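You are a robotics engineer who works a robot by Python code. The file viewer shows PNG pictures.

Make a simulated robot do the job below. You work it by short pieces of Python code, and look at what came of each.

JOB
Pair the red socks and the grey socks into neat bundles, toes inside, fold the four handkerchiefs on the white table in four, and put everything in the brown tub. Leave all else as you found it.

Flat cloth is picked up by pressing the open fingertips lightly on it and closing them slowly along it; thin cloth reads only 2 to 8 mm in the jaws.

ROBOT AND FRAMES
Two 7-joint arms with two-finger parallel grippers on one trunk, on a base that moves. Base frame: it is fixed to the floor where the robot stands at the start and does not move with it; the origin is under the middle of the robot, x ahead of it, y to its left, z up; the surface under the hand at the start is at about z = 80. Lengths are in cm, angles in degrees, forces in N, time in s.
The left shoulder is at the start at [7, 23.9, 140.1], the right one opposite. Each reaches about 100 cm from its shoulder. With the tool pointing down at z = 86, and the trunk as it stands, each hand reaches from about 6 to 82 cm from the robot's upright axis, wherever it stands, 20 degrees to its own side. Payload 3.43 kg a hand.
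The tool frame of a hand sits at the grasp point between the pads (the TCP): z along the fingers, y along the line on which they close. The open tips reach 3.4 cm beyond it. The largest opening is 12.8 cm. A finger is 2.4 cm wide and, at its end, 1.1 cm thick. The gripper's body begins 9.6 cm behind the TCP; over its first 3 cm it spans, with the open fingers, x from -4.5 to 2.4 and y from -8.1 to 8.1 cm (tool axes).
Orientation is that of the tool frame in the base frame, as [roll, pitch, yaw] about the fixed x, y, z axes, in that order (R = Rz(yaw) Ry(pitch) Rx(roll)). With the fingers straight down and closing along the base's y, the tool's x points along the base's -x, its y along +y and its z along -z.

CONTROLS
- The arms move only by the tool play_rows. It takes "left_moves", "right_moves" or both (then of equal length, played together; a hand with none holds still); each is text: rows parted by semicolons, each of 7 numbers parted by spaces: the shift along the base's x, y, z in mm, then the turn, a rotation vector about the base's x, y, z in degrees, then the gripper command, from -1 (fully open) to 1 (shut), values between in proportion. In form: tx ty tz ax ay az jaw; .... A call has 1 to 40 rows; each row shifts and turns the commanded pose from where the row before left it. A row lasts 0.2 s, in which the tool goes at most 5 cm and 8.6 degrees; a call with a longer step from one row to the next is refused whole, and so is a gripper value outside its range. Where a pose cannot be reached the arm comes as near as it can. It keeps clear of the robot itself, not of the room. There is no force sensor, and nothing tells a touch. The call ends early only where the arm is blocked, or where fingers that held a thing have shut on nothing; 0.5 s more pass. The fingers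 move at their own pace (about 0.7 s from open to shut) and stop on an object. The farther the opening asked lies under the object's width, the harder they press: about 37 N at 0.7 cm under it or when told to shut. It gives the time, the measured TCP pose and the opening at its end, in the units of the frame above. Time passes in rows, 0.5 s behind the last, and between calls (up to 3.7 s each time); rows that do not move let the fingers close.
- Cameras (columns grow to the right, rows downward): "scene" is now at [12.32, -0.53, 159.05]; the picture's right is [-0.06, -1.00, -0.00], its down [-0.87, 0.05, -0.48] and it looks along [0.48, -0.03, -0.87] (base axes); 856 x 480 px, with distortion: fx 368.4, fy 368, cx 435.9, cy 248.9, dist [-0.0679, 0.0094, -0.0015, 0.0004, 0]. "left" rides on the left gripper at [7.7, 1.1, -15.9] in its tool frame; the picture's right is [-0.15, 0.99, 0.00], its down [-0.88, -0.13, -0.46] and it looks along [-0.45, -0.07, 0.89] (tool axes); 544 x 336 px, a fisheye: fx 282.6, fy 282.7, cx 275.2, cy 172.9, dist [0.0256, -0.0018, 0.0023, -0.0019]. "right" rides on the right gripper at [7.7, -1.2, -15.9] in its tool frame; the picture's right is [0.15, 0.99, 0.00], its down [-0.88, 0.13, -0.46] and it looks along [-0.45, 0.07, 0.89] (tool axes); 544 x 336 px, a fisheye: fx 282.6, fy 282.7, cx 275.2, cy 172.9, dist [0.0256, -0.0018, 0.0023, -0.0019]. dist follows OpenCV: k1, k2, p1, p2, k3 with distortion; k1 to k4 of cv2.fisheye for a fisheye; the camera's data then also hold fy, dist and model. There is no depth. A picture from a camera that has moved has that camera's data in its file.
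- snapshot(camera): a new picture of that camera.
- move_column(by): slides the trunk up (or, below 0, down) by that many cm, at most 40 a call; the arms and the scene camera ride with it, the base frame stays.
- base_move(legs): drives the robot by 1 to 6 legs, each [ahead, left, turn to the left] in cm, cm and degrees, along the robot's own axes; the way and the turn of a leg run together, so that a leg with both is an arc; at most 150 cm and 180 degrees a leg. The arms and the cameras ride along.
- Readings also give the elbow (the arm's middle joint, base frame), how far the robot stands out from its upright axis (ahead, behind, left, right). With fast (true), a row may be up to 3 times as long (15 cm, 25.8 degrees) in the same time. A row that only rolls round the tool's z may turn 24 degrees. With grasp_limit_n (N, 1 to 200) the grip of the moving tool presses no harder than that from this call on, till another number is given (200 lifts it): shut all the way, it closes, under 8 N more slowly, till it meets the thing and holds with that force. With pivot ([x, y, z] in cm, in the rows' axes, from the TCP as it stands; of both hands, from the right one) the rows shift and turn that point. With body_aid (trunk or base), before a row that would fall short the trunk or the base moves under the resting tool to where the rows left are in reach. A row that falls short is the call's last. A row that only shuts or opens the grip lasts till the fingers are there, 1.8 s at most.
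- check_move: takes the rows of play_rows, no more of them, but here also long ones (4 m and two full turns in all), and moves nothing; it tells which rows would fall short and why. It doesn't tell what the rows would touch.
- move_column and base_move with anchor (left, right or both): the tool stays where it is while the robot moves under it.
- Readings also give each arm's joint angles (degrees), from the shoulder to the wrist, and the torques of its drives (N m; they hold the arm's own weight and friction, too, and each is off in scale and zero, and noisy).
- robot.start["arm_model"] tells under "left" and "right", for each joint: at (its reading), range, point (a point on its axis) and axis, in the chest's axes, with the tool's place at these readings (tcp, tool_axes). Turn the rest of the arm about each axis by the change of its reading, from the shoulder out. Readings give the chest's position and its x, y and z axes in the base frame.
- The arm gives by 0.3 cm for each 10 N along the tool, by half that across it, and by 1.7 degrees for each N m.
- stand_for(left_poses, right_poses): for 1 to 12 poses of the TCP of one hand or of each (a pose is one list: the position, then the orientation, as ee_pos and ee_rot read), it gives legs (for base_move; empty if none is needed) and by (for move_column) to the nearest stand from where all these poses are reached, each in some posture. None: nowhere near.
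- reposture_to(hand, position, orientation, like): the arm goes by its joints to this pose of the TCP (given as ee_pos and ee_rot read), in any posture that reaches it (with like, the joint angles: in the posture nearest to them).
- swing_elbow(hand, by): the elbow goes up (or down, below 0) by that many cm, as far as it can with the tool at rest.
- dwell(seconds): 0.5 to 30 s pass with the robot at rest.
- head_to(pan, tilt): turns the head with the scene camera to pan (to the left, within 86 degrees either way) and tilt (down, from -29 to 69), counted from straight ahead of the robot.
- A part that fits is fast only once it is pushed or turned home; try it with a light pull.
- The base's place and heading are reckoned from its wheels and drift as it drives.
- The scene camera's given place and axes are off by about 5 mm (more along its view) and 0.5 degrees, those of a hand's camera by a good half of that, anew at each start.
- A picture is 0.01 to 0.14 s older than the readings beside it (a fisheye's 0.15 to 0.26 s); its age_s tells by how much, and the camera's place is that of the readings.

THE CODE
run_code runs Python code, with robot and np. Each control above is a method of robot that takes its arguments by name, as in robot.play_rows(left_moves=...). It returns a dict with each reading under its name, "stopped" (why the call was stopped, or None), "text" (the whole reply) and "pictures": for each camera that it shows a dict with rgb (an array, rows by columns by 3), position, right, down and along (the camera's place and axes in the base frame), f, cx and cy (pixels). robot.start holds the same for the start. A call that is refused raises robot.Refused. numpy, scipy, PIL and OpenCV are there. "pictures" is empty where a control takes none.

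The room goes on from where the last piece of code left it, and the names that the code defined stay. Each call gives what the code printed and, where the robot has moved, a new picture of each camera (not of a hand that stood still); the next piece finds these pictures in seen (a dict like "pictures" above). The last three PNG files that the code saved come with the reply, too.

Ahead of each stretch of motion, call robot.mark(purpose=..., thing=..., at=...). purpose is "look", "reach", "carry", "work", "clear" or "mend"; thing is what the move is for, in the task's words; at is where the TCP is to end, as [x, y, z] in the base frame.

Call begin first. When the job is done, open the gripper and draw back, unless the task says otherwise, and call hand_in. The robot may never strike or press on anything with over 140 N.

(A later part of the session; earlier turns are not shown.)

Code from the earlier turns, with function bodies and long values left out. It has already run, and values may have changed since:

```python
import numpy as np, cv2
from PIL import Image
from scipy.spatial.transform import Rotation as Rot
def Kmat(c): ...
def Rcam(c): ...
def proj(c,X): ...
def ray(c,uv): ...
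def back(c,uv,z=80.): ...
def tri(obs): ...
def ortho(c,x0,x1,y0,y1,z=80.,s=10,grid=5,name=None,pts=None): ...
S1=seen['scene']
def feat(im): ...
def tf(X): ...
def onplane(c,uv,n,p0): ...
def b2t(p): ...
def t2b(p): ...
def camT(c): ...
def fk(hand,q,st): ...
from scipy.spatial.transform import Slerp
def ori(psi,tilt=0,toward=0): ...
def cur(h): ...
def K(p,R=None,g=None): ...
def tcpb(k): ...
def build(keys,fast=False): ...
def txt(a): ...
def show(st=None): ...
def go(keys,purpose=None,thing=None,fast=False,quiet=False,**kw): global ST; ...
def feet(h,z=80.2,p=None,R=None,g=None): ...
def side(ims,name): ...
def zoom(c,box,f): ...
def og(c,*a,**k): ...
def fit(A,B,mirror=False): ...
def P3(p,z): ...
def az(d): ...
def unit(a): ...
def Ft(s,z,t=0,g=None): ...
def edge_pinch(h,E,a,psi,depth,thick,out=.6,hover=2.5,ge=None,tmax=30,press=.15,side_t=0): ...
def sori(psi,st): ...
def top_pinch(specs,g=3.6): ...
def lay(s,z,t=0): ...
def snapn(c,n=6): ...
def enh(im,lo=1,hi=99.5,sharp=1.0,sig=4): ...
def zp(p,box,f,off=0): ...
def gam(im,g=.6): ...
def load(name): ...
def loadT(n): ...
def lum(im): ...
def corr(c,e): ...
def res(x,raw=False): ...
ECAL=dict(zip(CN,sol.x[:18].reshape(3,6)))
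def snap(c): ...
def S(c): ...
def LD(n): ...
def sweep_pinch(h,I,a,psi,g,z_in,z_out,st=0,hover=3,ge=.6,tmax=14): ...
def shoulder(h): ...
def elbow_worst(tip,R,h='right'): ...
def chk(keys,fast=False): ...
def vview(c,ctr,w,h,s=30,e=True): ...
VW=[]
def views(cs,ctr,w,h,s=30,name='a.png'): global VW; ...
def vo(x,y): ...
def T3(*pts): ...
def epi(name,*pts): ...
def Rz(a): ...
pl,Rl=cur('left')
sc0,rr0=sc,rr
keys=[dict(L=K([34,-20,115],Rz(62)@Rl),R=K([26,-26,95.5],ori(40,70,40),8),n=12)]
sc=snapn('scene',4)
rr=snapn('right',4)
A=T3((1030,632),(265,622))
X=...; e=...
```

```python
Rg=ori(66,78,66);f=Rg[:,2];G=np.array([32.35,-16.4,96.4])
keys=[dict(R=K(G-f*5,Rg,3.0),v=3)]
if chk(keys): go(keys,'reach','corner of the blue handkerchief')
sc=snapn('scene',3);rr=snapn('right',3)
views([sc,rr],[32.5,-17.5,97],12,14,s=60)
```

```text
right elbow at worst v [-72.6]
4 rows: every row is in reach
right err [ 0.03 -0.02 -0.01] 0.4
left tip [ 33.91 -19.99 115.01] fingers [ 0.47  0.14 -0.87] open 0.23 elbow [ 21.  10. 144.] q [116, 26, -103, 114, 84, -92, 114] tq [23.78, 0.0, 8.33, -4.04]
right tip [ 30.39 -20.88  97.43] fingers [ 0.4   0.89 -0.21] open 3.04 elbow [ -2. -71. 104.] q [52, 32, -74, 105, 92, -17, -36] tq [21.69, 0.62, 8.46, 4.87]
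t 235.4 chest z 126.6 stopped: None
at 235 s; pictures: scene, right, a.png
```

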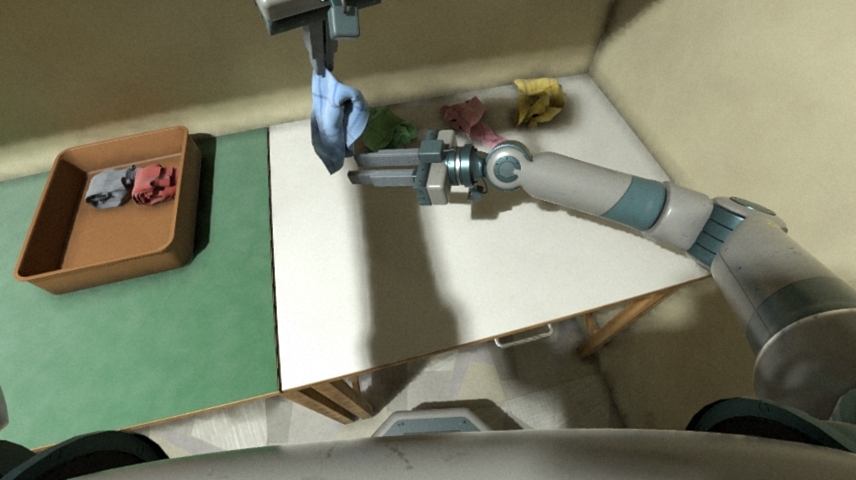

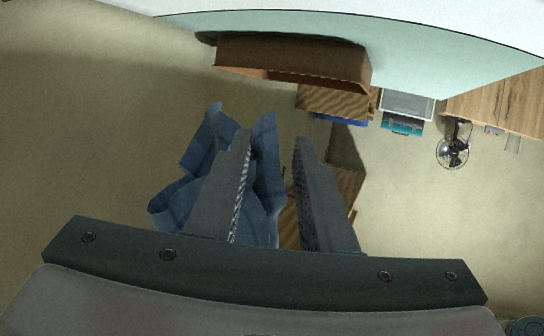

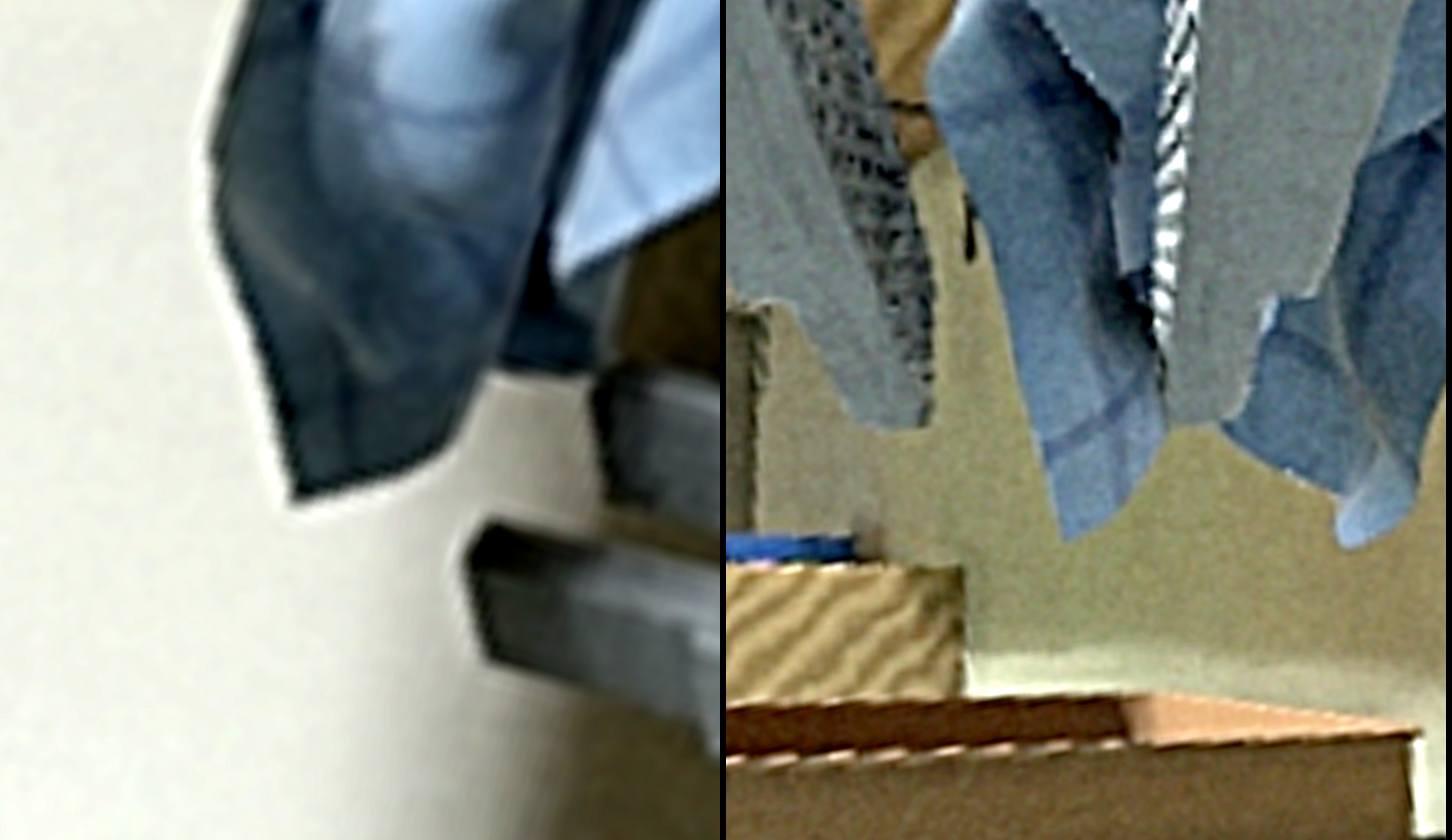

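```python
def tool(h,X):
    p,R=cur(h);return np.round((np.array(X)-p)@R,2)
A=T3((1066,541),(293,499));B=T3((1165,440),(448,450));print(tool('right',A),tool('right',B))
p,R=cur('right')
lat=(tool('right',A)[1]+tool('right',B)[1])/2
G=p+R@np.array([tool('right',A)[0]-1.7,lat,tool('right',A)[2]+1.4]);print(G)
keys=[dict(R=K(G-f*5.2),v=1),dict(R=K(G),v=1.3),dict(R=K(None,None,0),n=3),dict(n=1)]
go(keys,'reach','corner of the blue handkerchief')
sc=snapn('scene',3);rr=snapn('right',3)
views([sc,rr],[32.5,-17.5,97],12,14,s=60)
```

```text
[ 32.6 -16.4  95. ] [0.6, 0.3]
[ 33.  -19.1  96.4] [3.4, 1.5]
[ 1.34 -0.14  5.42] [ 0.5  -1.6   2.87]
[ 33.92997359 -15.07570926  96.37400582]
right err [ 0.01  0.08 -0.02] 0.3
left tip [ 33.97 -19.97 115.  ] fingers [ 0.47  0.14 -0.87] open 0.23 elbow [ 21.  10. 144.] q [116, 26, -103, 114, 84, -92, 115] tq [24.37, -0.78, 7.87, -4.09]
right tip [ 33.94 -15.    96.35] fingers [ 0.39  0.89 -0.21] open 0.18 elbow [  2. -66. 103.] q [53, 23, -76, 96, 91, -17, -35] tq [22.81, -1.27, 8.65, 4.91]
t 247.8 chest z 126.69 stopped: None
at 248 s; pictures: scene, right, a.png
```

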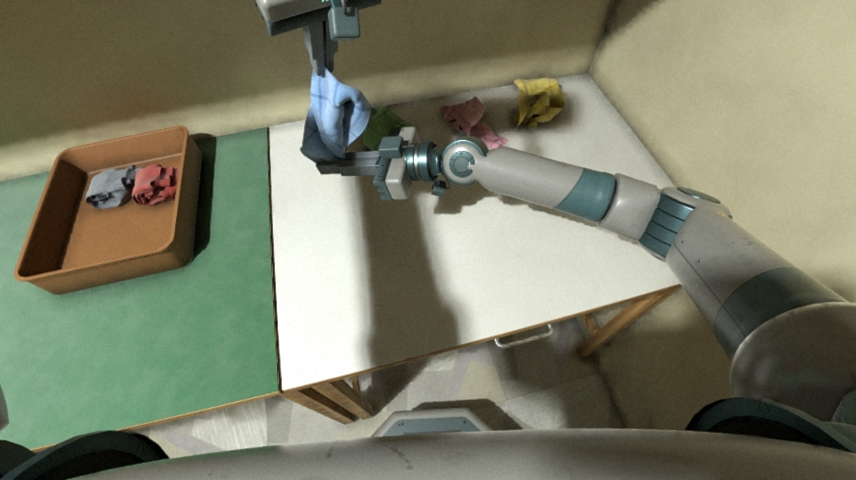

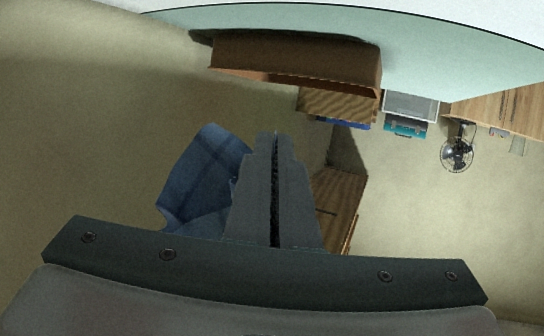

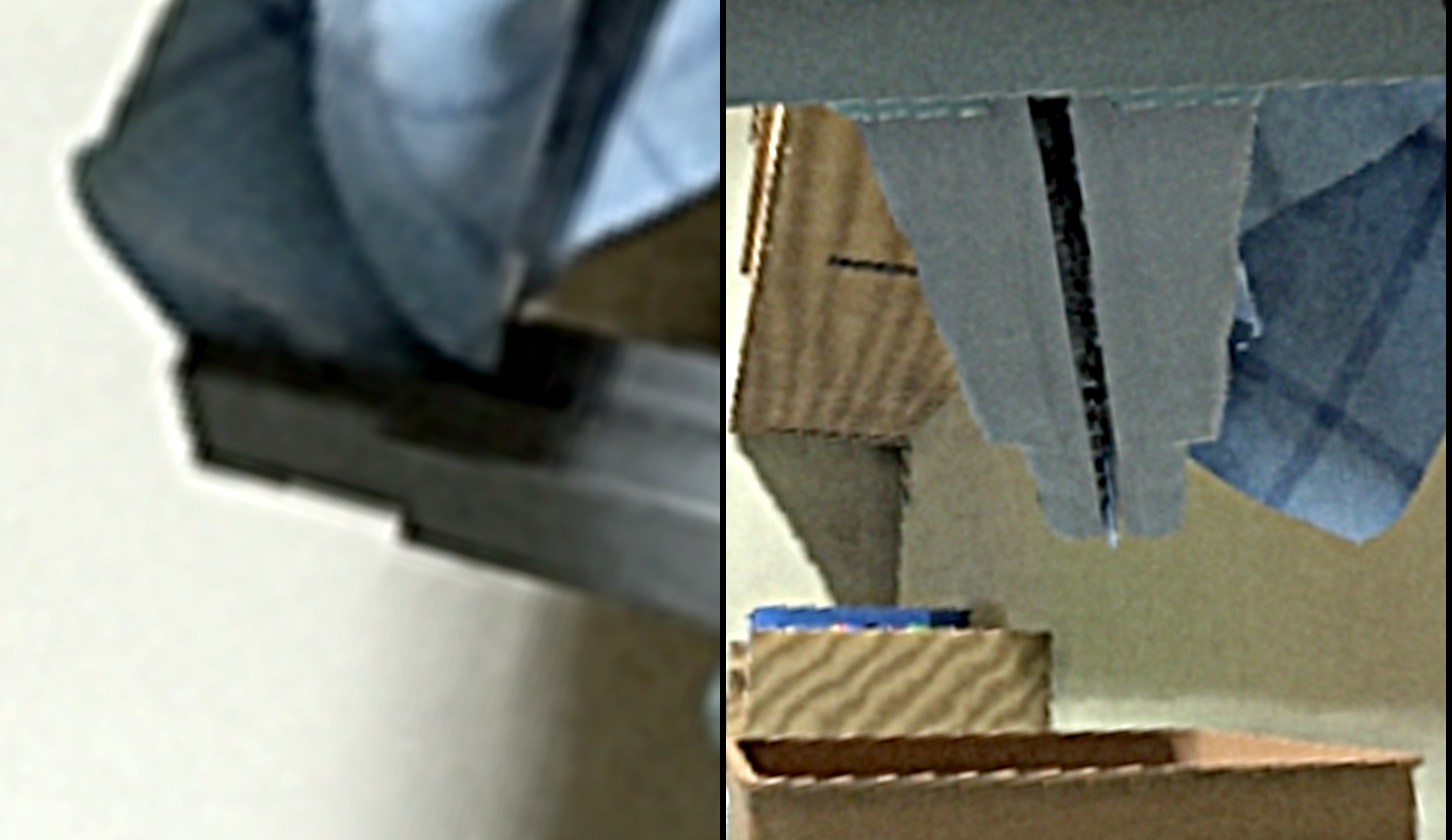

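```python
pl,Rl=cur('left')
k1=[dict(R=K([32,-24,103],ori(66,65,66)),L=K([35,-16,112]),v=2.5),dict(L=K(None,None,4),n=2)]
go(k1,'work','blue handkerchief',who='right',quiet=True)
keys=[dict(L=K([36,-7,111],Rz(-35)@Rl),R=K([31,-29,112],ori(66,48,66)),v=3),
      dict(L=K([36,-8,101],ori(-55,55,-55),7),R=K([30,-32,123],ori(66,25,66)),v=3),
      dict(L=K([35,-16,97],ori(-72,72,-72),8),v=3)]
if chk(keys): go(keys,'work','blue handkerchief',who='right')
ST=robot.dwell(seconds=2)
sc=snapn('scene',3);l=snapn('left',3)
views([sc,l],[30,-31,101],20,30,s=33)
```

```text
right elbow at worst v [-75.1, -69.0]
14 rows: every row is in reach
left err [ 0.1  -0.13 -0.05] 0.2
right err [-0.05 -0.01 -0.08] 0.4
left tip [ 35.1  -16.13  96.95] fingers [ 0.3  -0.9  -0.31] open 8.05 elbow [ 12.  32. 125.] q [90, 61, -126, 110, 54, 16, 18] tq [18.37, -0.35, 7.88, 1.14]
right tip [ 29.95 -32.01 122.92] fingers [ 0.17  0.38 -0.91] open 0.18 elbow [  7. -69. 137.] q [104, 26, -78, 96, 107, -82, -4] tq [24.92, -1.58, 9.21, -2.06]
t 254.0 chest z 126.64 stopped: None
at 257 s; pictures: scene, right, left, a.png
```

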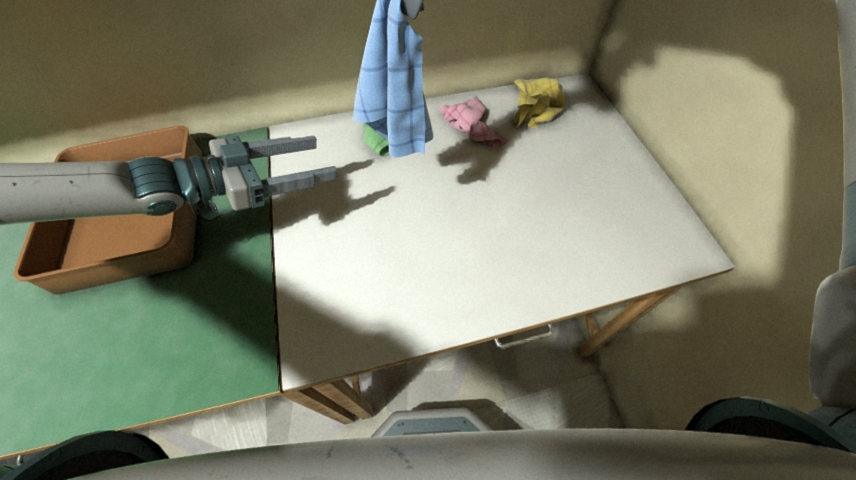

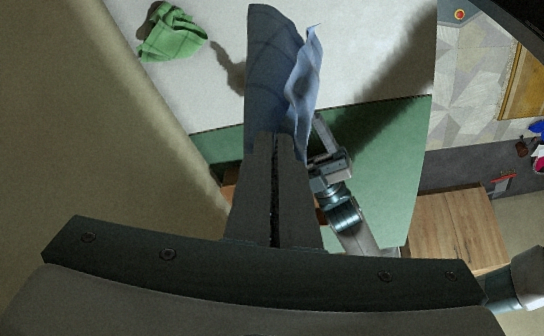

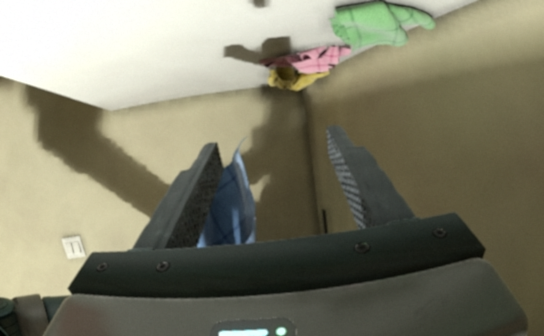

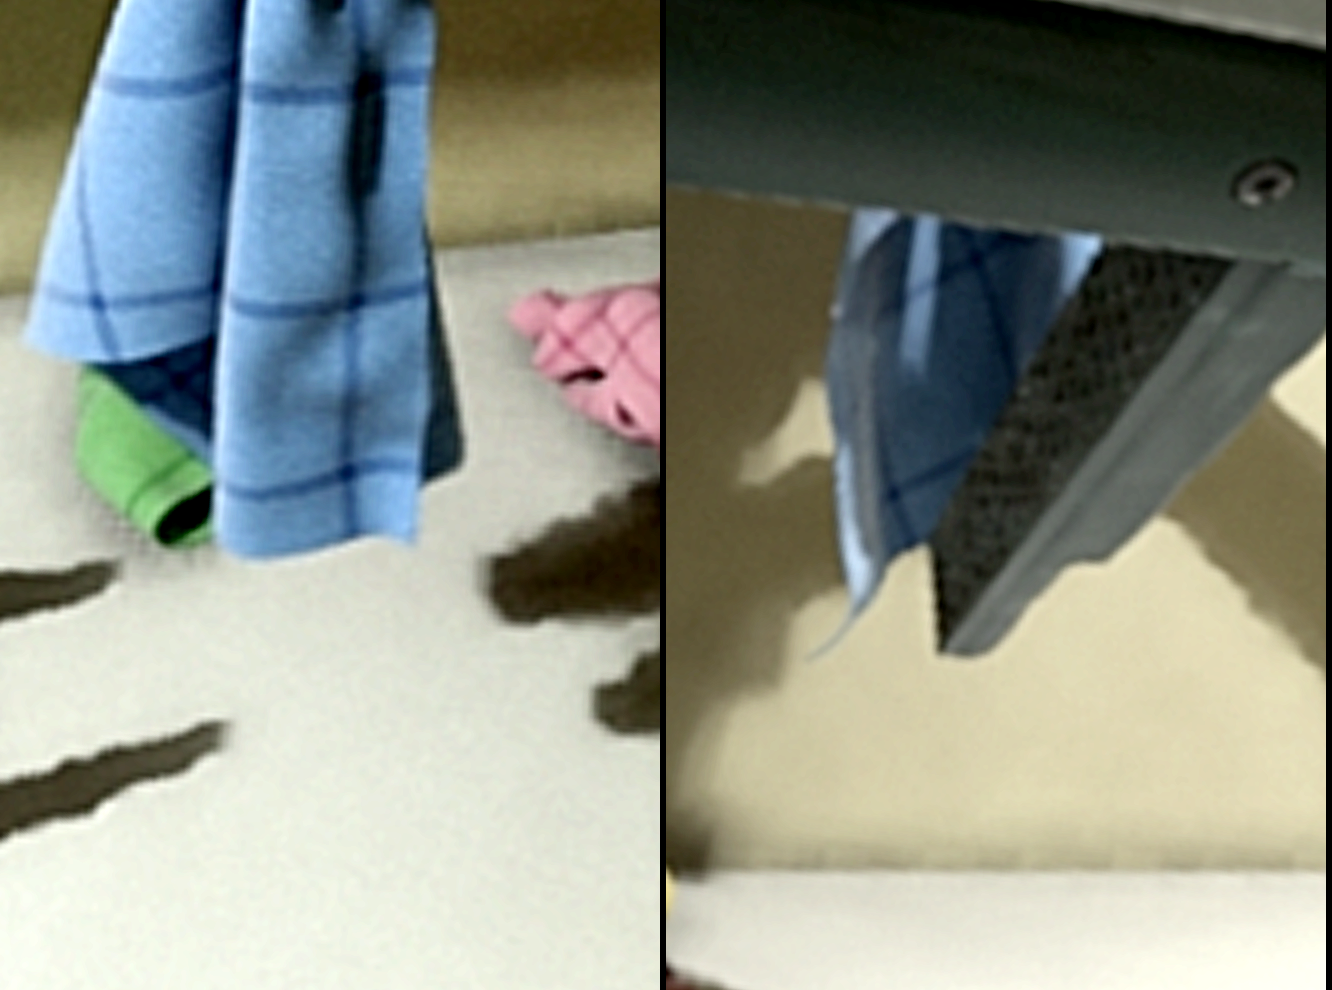

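```python
T3((25,340),(915,375));T3((100,362),(915,375))
rr=snapn('right',3)
c,uv=vo(415,545);X,e=tri([(c,uv),(rr,[321,23])]);print('near corner',X,e,np.linalg.norm(X-cur('right')[0]))
c,uv=vo(25,340)
for t in range(56,68,2):
    X=c['position']+ray(c,uv)[0]*t;print(np.round(X,1),round(np.linalg.norm(X-cur('right')[0]),1),np.round(proj(l,X)[0]),np.round(proj(rr,X)[0]))
side([enh(gam(zoom(l,(180,120,300,260),6)),sharp=.6),enh(gam(zoom(rr,(220,0,360,180),4.6)),sharp=.6)],'a.png')
```

```text
[ 32.8 -22.8 104. ] [10.1, 15.8]
[ 32.6 -24.8 103.9] [5.7, 8.4]
near corner [ 25.11309851 -32.56470218 103.374525  ] [array([-0.2, -0.1]), array([ 0.1, -0.3])] 20.148696678519144
[ 26.4 -22.5 111. ] 15.6 [199. 292.] [329. 125.]
[ 28.  -22.5 109.8] 16.4 [211. 279.] [316. 120.]
[ 29.6 -22.5 108.5] 17.3 [223. 266.] [304. 116.]
[ 31.1 -22.5 107.3] 18.4 [235. 252.] [292. 112.]
[ 32.7 -22.4 106. ] 19.6 [248. 238.] [282. 108.]
[ 34.3 -22.4 104.8] 21.0 [261. 223.] [272. 105.]
at 257 s; pictures: a.png
```

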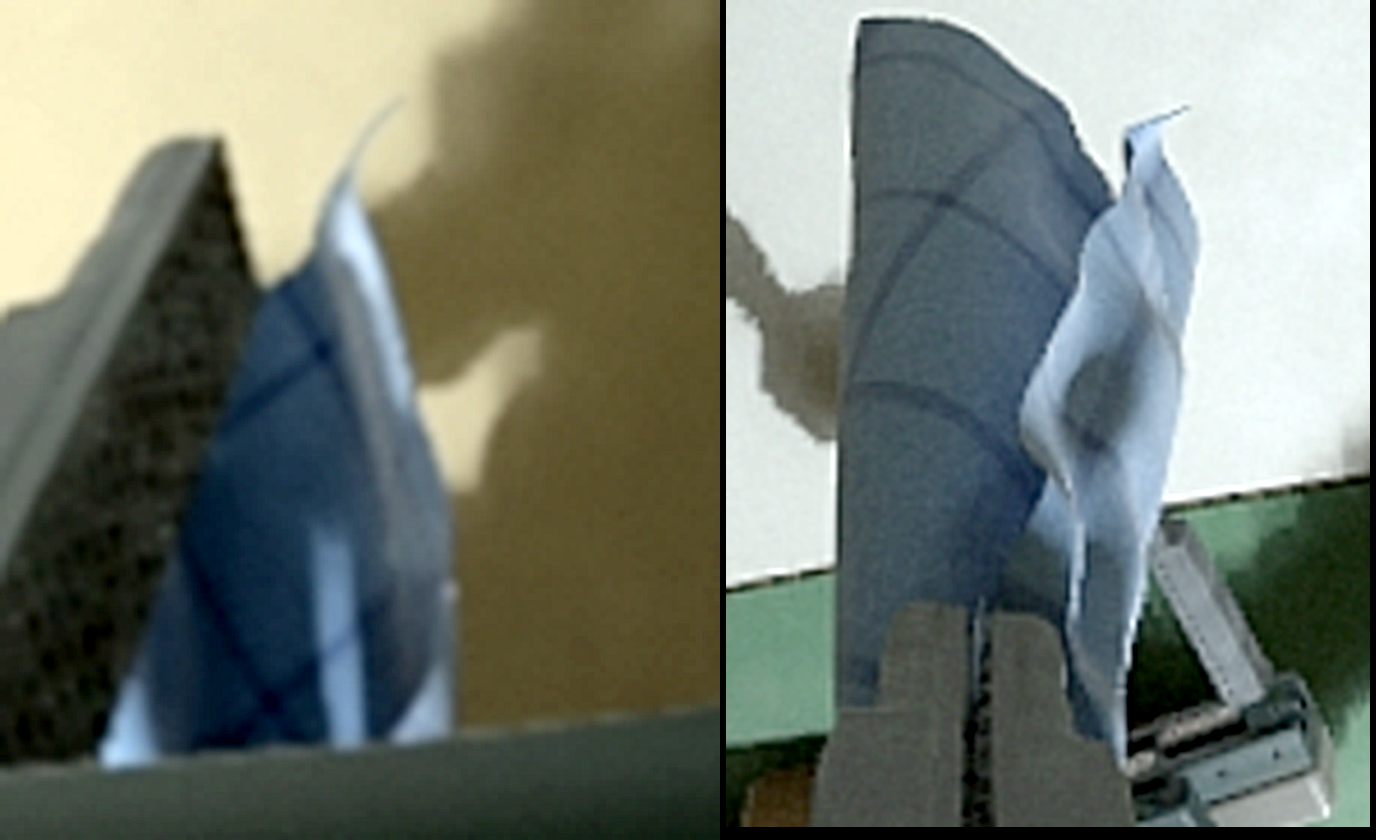

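```python
pr,Rr=cur('right')
keys=[dict(R=K([36,-30,121],Rz(-110)@Rr),L=K([29,-17,103.5],ori(-45,80,-45),8),n=16)]
if chk(keys): go(keys,'reach','second corner of the blue handkerchief',who='left')
ST=robot.dwell(seconds=2)
sc=snapn('scene',3);l=snapn('left',3)
views([sc,l],[37,-26,102],17,20,s=45)
```

```text
right elbow at worst v [-52.0]
16 rows: every row is in reach
STOPPED t: 261.8
left_ee_pos: [51.83, 24.69, 104.33]
left_ee_rot: [177.1, 79.8, 143.7]
left_opening: 8.05
left_joint angles: [5.6, 44.9, -22.2, 139.7, 20.0, -39.7, 26.6]
left_joint torques: [9.21, 11.72, 5.27, 5.87, -0.33, 0.88, 0.14]
left_elbow: [11.5, 61.1, 95.9]
right_ee_pos: [61.48, 11.67, 124.56]
right_ee_rot: [-179.2, 25.3, 148.9]
right_opening: 0.18
right_joint angles: [116.4, 2.3, -96.9, 83.0, 93.4, -97.4, 108.7]
right_joint torques: [17.71, -4.16, 3.02, -9.29, -0.77, 0.89, -0.11]
right_elbow: [44.0, -14.6, 145.4]
left joints allow a turn about the tool's z of: [290.0, -190.0]
right joints allow a turn about the tool's z of: [60.0, -280.0]
trunk travel left (down, up): [-74.7, 19.3]
robot x, y, heading: [-1.15, 7.93, -0.4]
stands out: [66.0, 30.0, 61.0, 31.0]
chest position: [-2.03, 7.27, 126.67]
chest axes: [[1.0, -0.0011, 0.0035], [0.001, 1.0, 0.0047], [-0.0035, -0.0047, 1.0]]
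head pan, tilt: [-3.0, 59.0]
stopped in row 16 (right hand): the arm was blocked; the commanded pose is now the measured one
left err [-0.41 -0.3   0.23] 0.6
right err [-1.93 -0.66  0.49] 1.0
left tip [ 28.59 -17.3  103.73] fingers [ 0.7  -0.7  -0.18] open 8.05 elbow [-6. 29. 96.] q [6, 45, -22, 140, 20, -40, 27] tq [9.21, 11.72, 5.27, 5.87]
right tip [ 34.07 -30.66 121.49] fingers [ 0.3 -0.3 -0.9] open 0.18 elbow [ 11. -52. 145.] q [116, 2, -97, 83, 93, -97, 109] tq [17.71, -4.16, 3.02, -9.29]
t 261.8 chest z 126.67 stopped: stopped in row 16 (right hand): the arm was blocked; the commanded pose is now the measured one
at 265 s; pictures: scene, right, left, a.png
```

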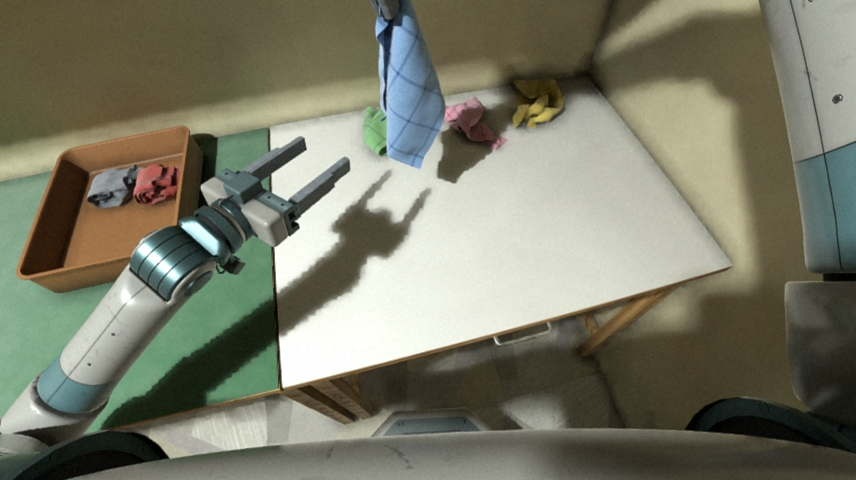

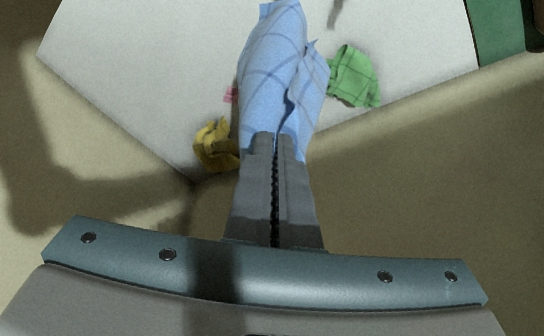

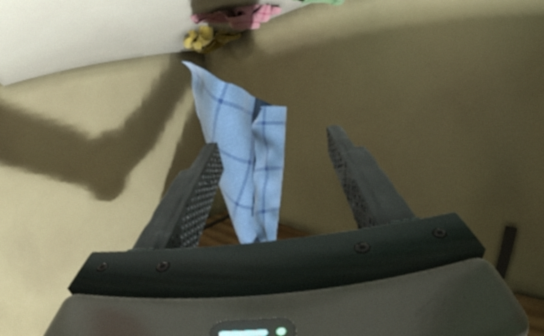

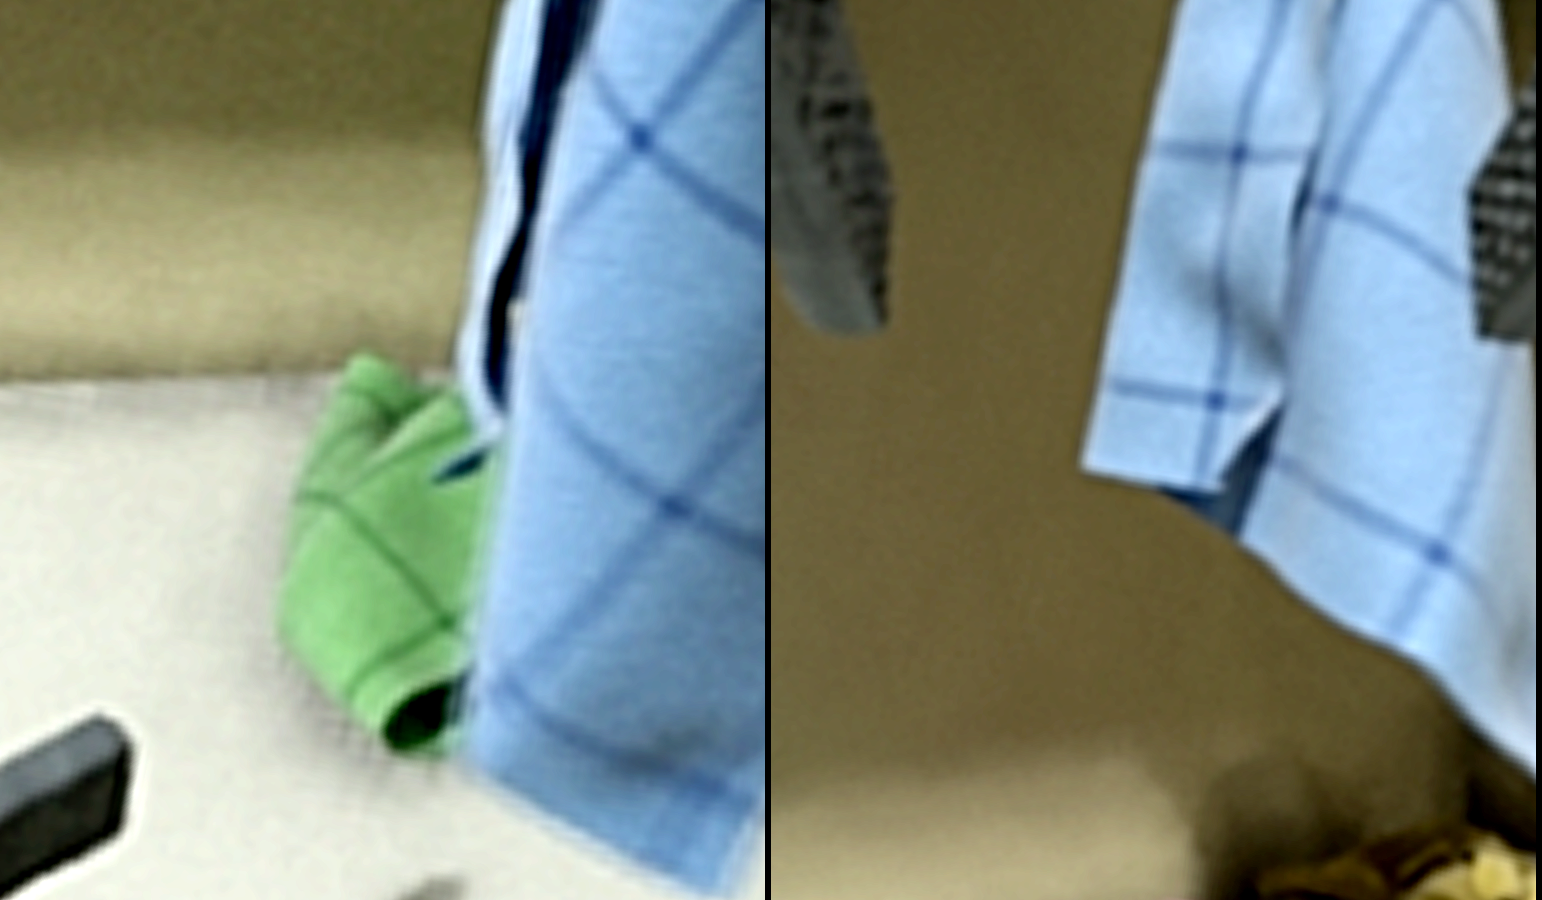

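```python
pr,Rr=cur('right');HIT=(pr.copy(),Rr.copy(),dict(ST))
go([dict(R=K(pr+[-4,0,-1.5]),v=1.5)],'mend','blue handkerchief')
robot.mark(purpose="look",thing="what the right arm met above the table",at=ST['right_ee_pos'])
ST=robot.head_to(pan=8,tilt=22)
up=snapn('scene',2)
```

```text
right err [0.52 0.02 0.08] 0.4
left tip [ 28.92 -17.08 103.51] fingers [ 0.69 -0.7  -0.18] open 8.05 elbow [-6. 29. 96.] q [6, 44, -22, 141, 19, -41, 27] tq [9.81, 11.03, 5.43, 6.61]
right tip [ 30.51 -30.3  119.86] fingers [ 0.3  -0.3  -0.91] open 0.18 elbow [ 10. -54. 146.] q [117, 5, -96, 94, 94, -98, 117] tq [24.89, 1.6, 8.5, -4.04]
t 267.6 chest z 126.64 stopped: None
at 269 s; pictures: scene, right
```

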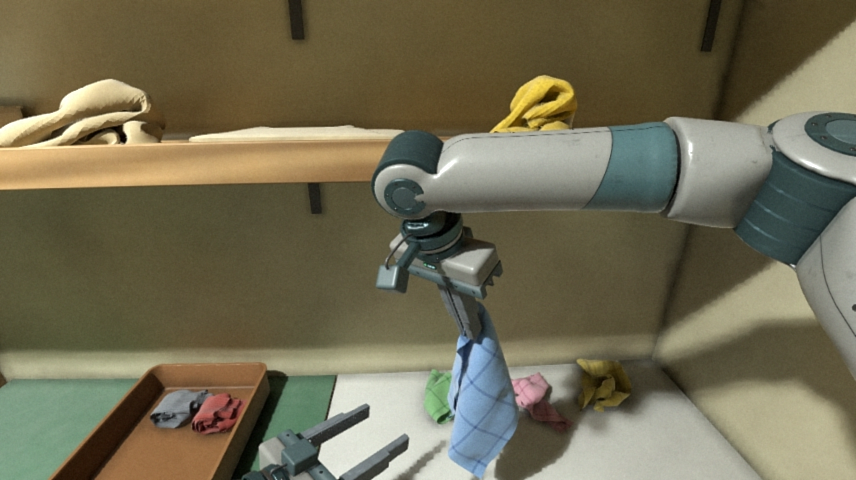

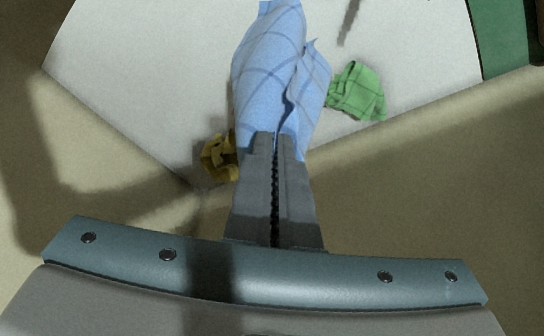

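```python
s1=corr(camT(S1),ECAL['scene'])
def uz(c,uv):
    d=ray(c,uv)[0];return np.array(c['position'])[[0,2]],d[[0,2]]
p1,d1=uz(s1,[700,40]);p2,d2=uz(up,[300,183]);t=np.linalg.solve(np.c_[d1,-d2],p2-p1);sh=p1+d1*t[0];print('shelf front lower edge',sh)
p3,d3=uz(up,[300,141]);print('top',p3+d3*(sh[0]-p3[0])/d3[0])
print('bracket foot',onplane(up,[[316,213]],np.array([1.,0,0]),np.array([69.,0,0])))
def body_pts(tip,R,h):
    sy=1 if h=='left' else -1
    P=[[x,y,z] for x in(-4.5,2.6) for y in(-8.3,8.3) for z in(-13,-19)]+[[x,sy*1.1+y,z] for x in(6,10.5) for y in(-2,2) for z in(-18,-23)]
    P=tip+np.array(P,float)@R.T
    return P,tip-R[:,2]*27
Pb,W=body_pts(HIT[0],HIT[1],'right');print(np.round(Pb[np.argsort(-Pb[:,0])[:4]],1),W)
```

```text
shelf front lower edge [ 29.07522716 142.35527232]
top [ 29.07522716 147.17196229]
bracket foot [[ 69.           0.37949349 127.02605638]]
[[ 38.7 -23.  134.8]
 [ 36.9 -21.2 140.2]
 [ 34.  -18.7 131.8]
 [ 32.2 -16.9 137.2]] [ 25.8938934  -22.147204   145.70842214]
at 269 s; pictures: none, as the robot has not moved
```

```python
def shelf_clear(tip,R,h):
    Pb,W=body_pts(tip,R,h);dist=lambda p:np.hypot(np.maximum(0,30-p[...,0]),np.maximum(0,141.5-p[...,2]))
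    return min(dist(Pb).min(),dist(W)-6)
_chk1=chk
def chk(keys,fast=False):
    ok=True
    for h in('left','right'):
        H=h[0].upper();p,R=cur(h);w=[]
        for k in keys:
            if H in k:
                p2=k[H][0] if k[H][0] is not None else p;R2=k[H][1] if k[H][1] is not None else R
                sl=Slerp([0,1],Rot.from_matrix([R,R2]))
                w+=[shelf_clear(p+(p2-p)*t,sl(t).as_matrix(),h) for t in(.25,.5,.75,1)];p,R=p2,R2
        if w and min(w)<8: print(h,'shelf clearance',round(min(w),1))
        if w and min(w)<1.2: ok=False
    return _chk1(keys,fast) and ok
robot.mark(purpose="look",thing="second corner of the blue handkerchief",at=ST['left_ee_pos'])
ST=robot.head_to(pan=-3,tilt=53)
sc=snapn('scene',3);l=snapn('left',3);rr=snapn('right',2)
views([sc,l],[32,-27,101],13,16,s=58)
```

```text
at 271 s; pictures: scene, a.png
```

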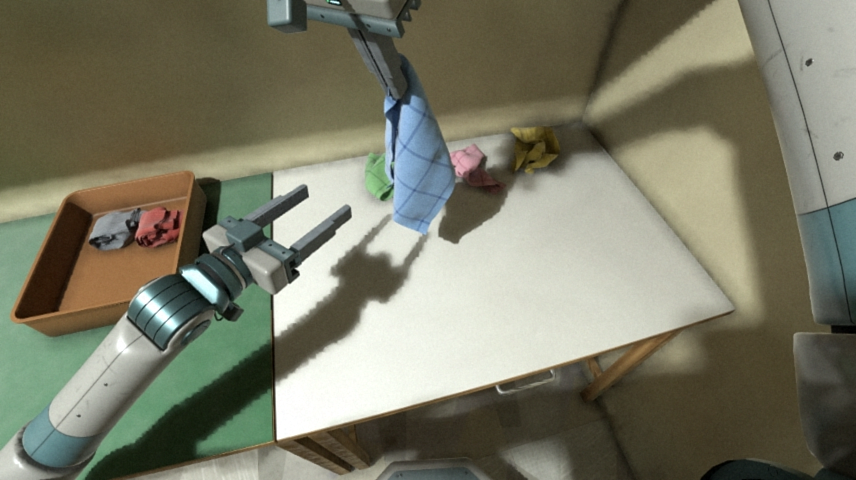

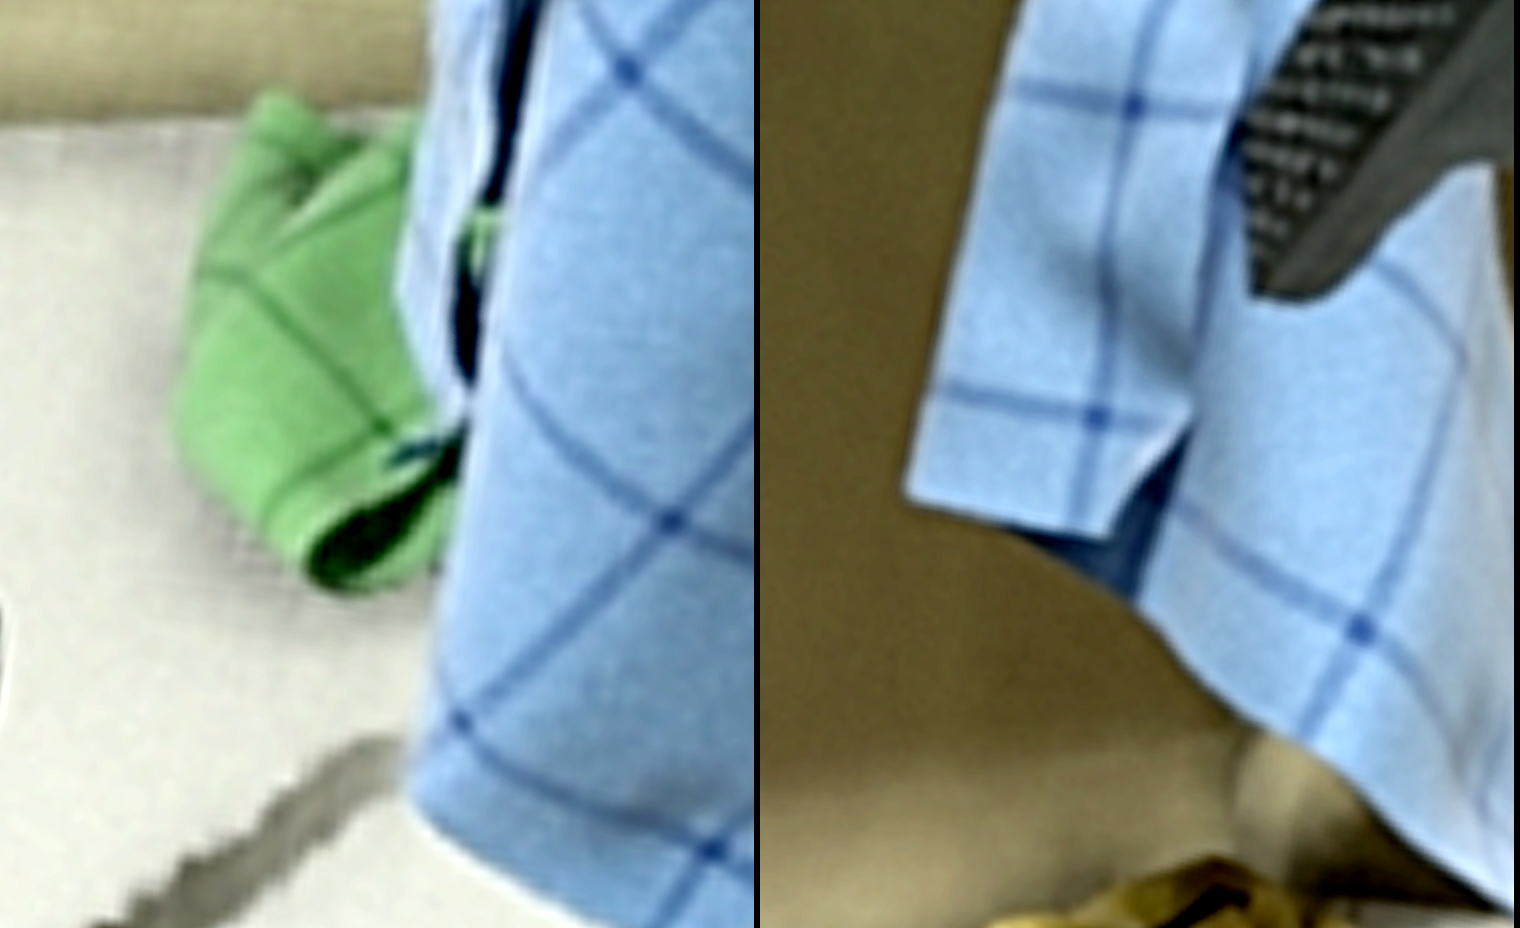

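```python
C=T3((1105,540),(382,466));E=T3((1192,410),(465,400));F=T3((905,497),(398,290));M=T3((1362,630),(458,720));M2=T3((1140,600),(470,440))
print(tri([vo(1105,540),(rr,[316,39])]),tri([vo(905,497),(rr,[329,60])]))
for X in(C,E,F,M): print(np.round(proj(rr,X)[0]))
side([enh(gam(zoom(rr,(220,0,360,150),6)),sharp=.6)],'a.png')
```

```text
[ 33.  -27.2  99.8] [1.6, 0.9]
[ 32.  -28.6 102.2] [1.5, 1.0]
[ 37.6 -27.7 100.4] [2.0, 1.3]
[ 28.4 -28.1  98.2] [0.8, 0.4]
[ 33.9 -29.1  99. ] [5.1, 3.2]
(array([ 33.20809413, -27.64474149,  99.71947681]), [array([0.7, 0. ]), array([-0.5, -0.2])]) (array([ 36.89480291, -27.27561046, 100.41303529]), [array([-3.9, -0.3]), array([3.3, 1.4])])
[317.  36.]
[304.  43.]
[332.  67.]
[292.   7.]
at 271 s; pictures: a.png
```

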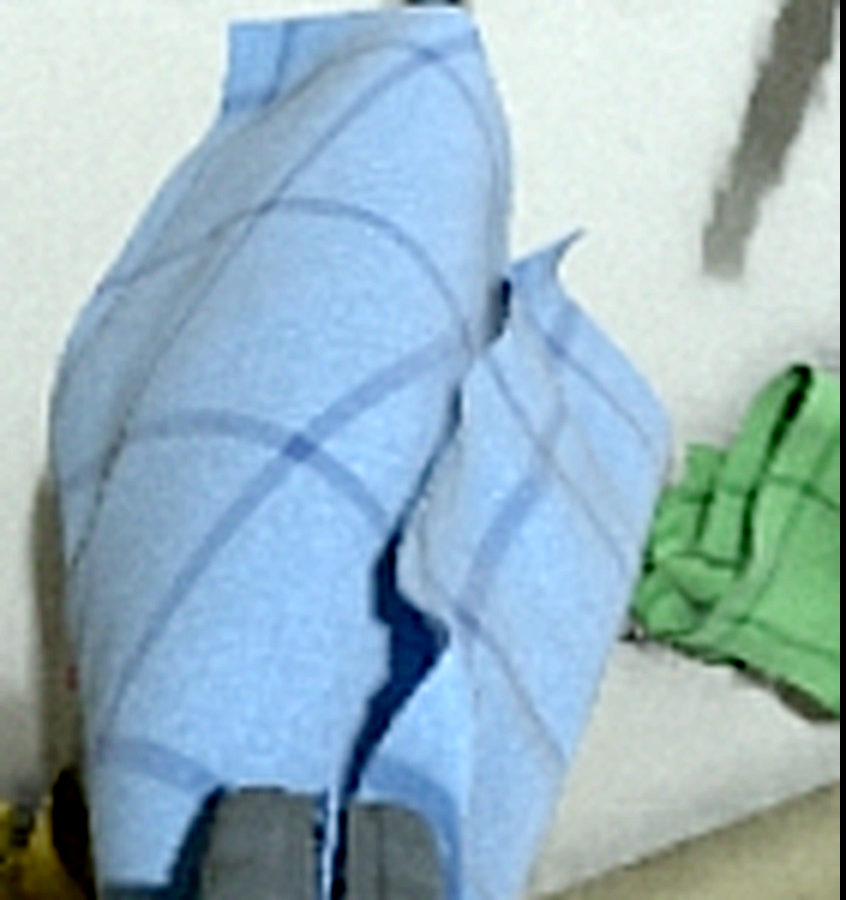

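```python
Rg=ori(-78,82,-78);f=Rg[:,2];G=np.array([32.75,-28.35,100.6])
keys=[dict(L=K(G-f*3.5,Rg,2.6),v=2.5)]
if chk(keys): go(keys,'reach','second corner of the blue handkerchief')
sc=snapn('scene',3);l=snapn('left',3);rr=snapn('right',2)
views([sc,l],[32.7,-27,101],10,11,s=55)
side([np.array(Image.open('a.png')),enh(gam(zoom(rr,(280,0,360,100),6)),sharp=.6)],'a.png')
```

```text
5 rows: every row is in reach
left err [ 0.02 -0.02 -0.02] 0.2
left tip [ 32.04 -24.98 101.07] fingers [ 0.21 -0.97 -0.14] open 2.65 elbow [ 14.  29. 120.] q [79, 56, -111, 112, 57, 17, 13] tq [19.25, 1.76, 8.27, 2.34]
right tip [ 30.47 -30.28 119.87] fingers [ 0.3  -0.3  -0.91] open 0.18 elbow [ 10. -54. 146.] q [117, 5, -96, 94, 94, -98, 117] tq [23.95, 2.07, 8.1, -3.71]
t 273.5 chest z 126.63 stopped: None
at 274 s; pictures: scene, left, a.png
```

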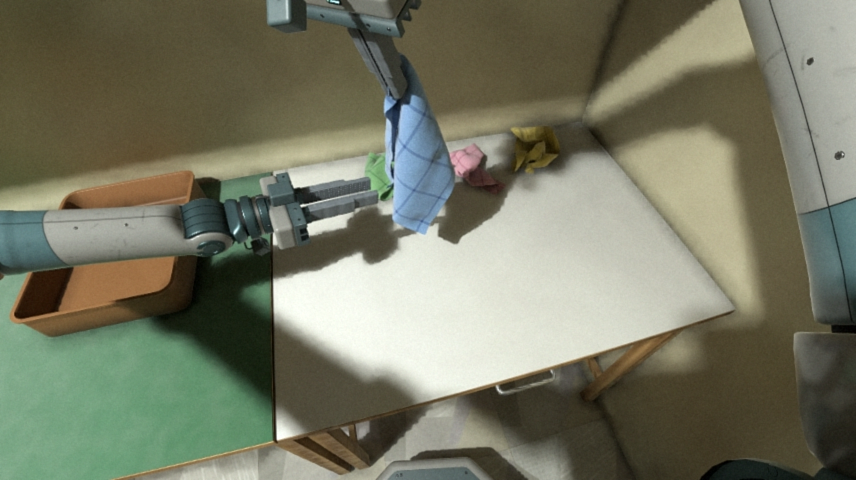

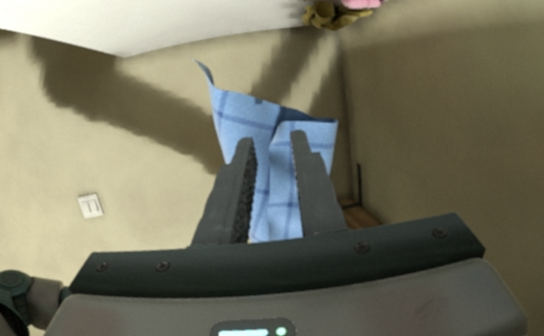

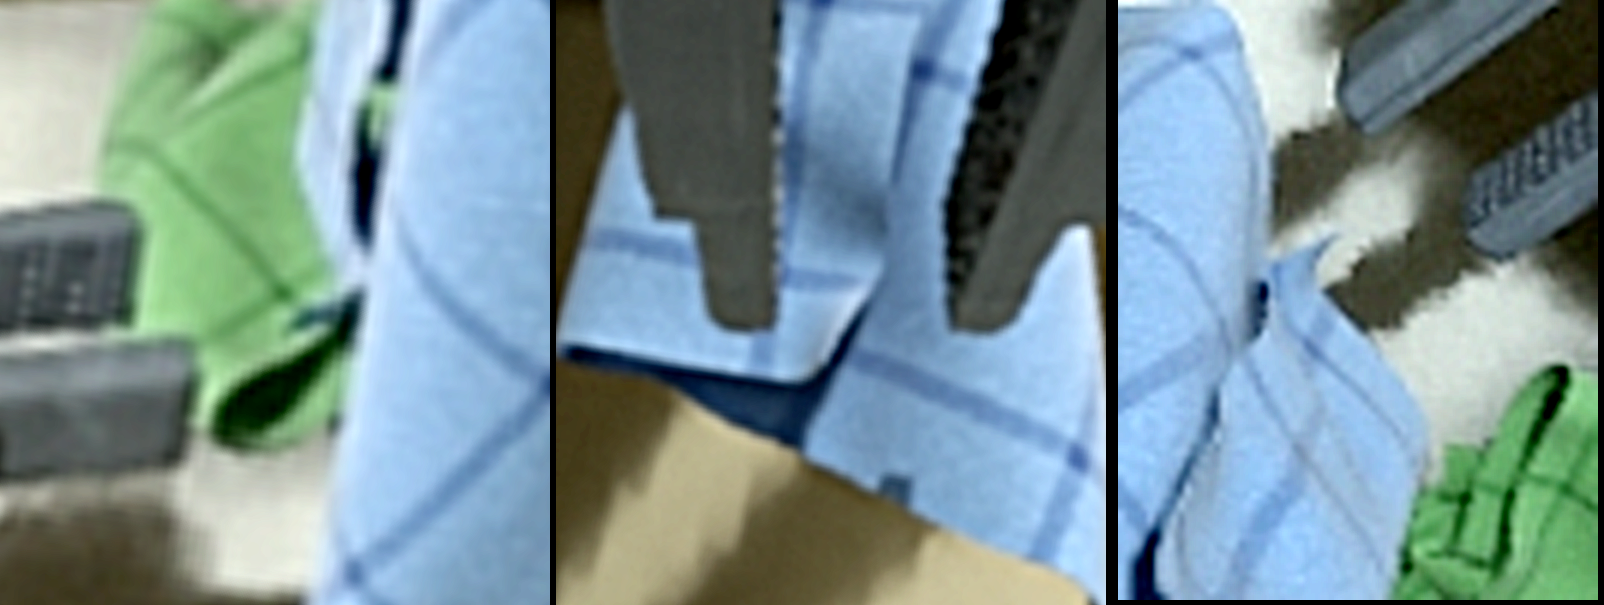

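```python
Rg=ori(-72,84,-72);G=np.array([33.05,-28.75,100.3])
go([dict(L=K(G,Rg,2.4),v=1.0),dict(n=1)],'reach','second corner of the blue handkerchief',quiet=True)
rr0=snapn('right',2);sc0=snapn('scene',2)
go([dict(L=K(G+[.25,-.1,0],None,0),n=4),dict(n=1)],'reach','second corner of the blue handkerchief')
sc=snapn('scene',2);l=snapn('left',2);rr=snapn('right',2)
views([sc,l],[32.7,-27,101],10,11,s=50)
side([np.array(Image.open('a.png')),enh(gam(zoom(rr0,(280,0,350,100),5)),sharp=.6),enh(gam(zoom(rr,(280,0,350,100),5)),sharp=.6)],'a.png')
```

```text
left err [-0.02  0.02  0.1 ] 0.4
left tip [ 33.28 -28.83 100.4 ] fingers [ 0.3  -0.95 -0.1 ] open 0.16 elbow [ 12.  27. 110.] q [55, 52, -81, 112, 73, 4, -10] tq [18.9, 7.76, 8.53, 3.98]
right tip [ 30.47 -30.28 119.87] fingers [ 0.3  -0.3  -0.91] open 0.18 elbow [ 10. -54. 146.] q [117, 5, -96, 94, 94, -98, 117] tq [24.18, 2.08, 8.12, -3.47]
t 279.5 chest z 126.63 stopped: None
at 280 s; pictures: scene, left, a.png
```

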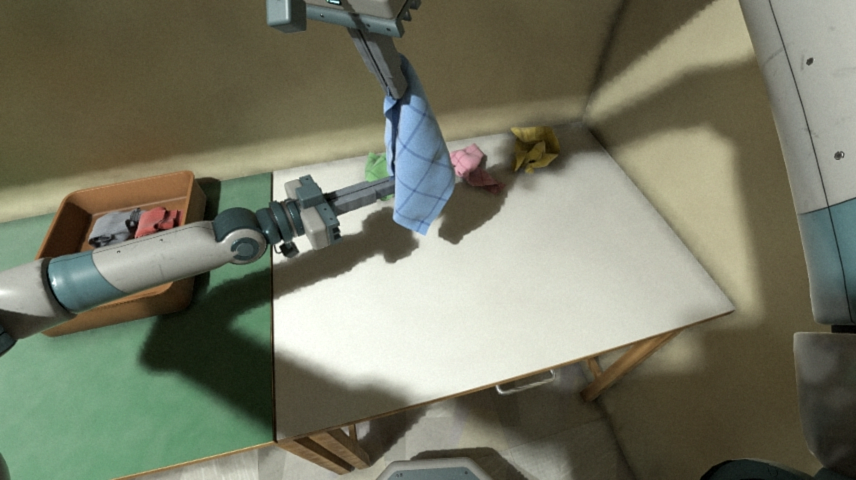

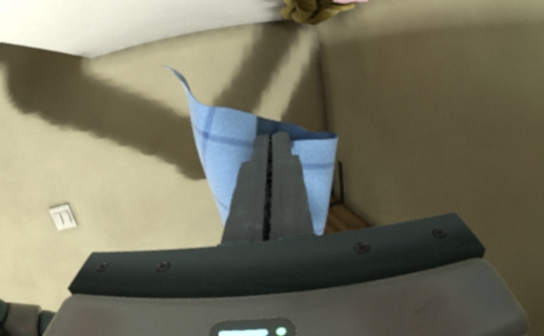

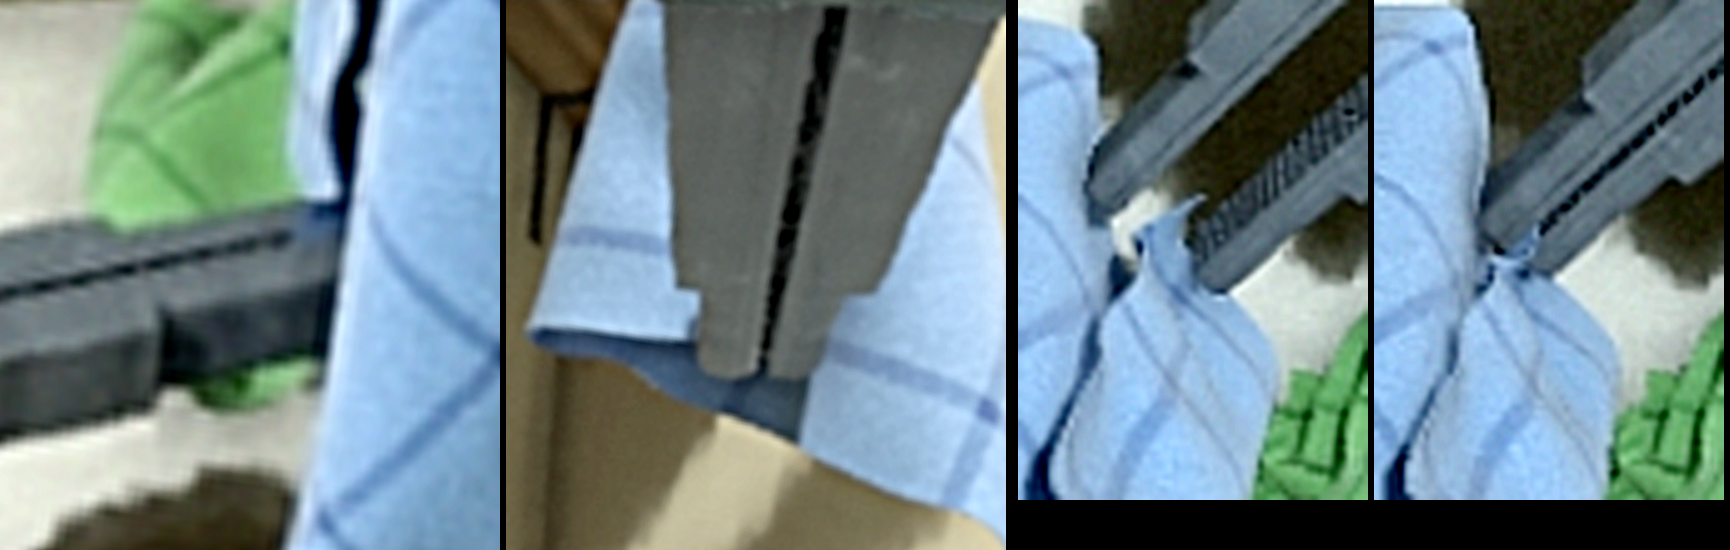

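```python
keys=[dict(L=K([33,-24.5,100.5],ori(-76,68,-76)),R=K([30,-33,115.5],ori(0,18,0)),v=2.5),
      dict(L=K([33.5,-21,102],ori(-83,42,-83)),R=K([32,-37,109],ori(45,10,20)),v=2.5),
      dict(L=K([37,-19.5,104],ori(-90,15,-90)),R=K([37,-38.7,104],ori(90,0,0)),v=2.5)]
if chk(keys): go(keys,'work','blue handkerchief')
ST=robot.dwell(seconds=1)
sc=snapn('scene',2)
views([sc],[37,-29,94],32,26,s=36)
```

```text
left shelf clearance 5.4
right shelf clearance 0.0
right elbow at worst v [-64.3, -66.8, -61.6]
18 rows: every row is in reach
at 281 s; pictures: scene, a.png
```

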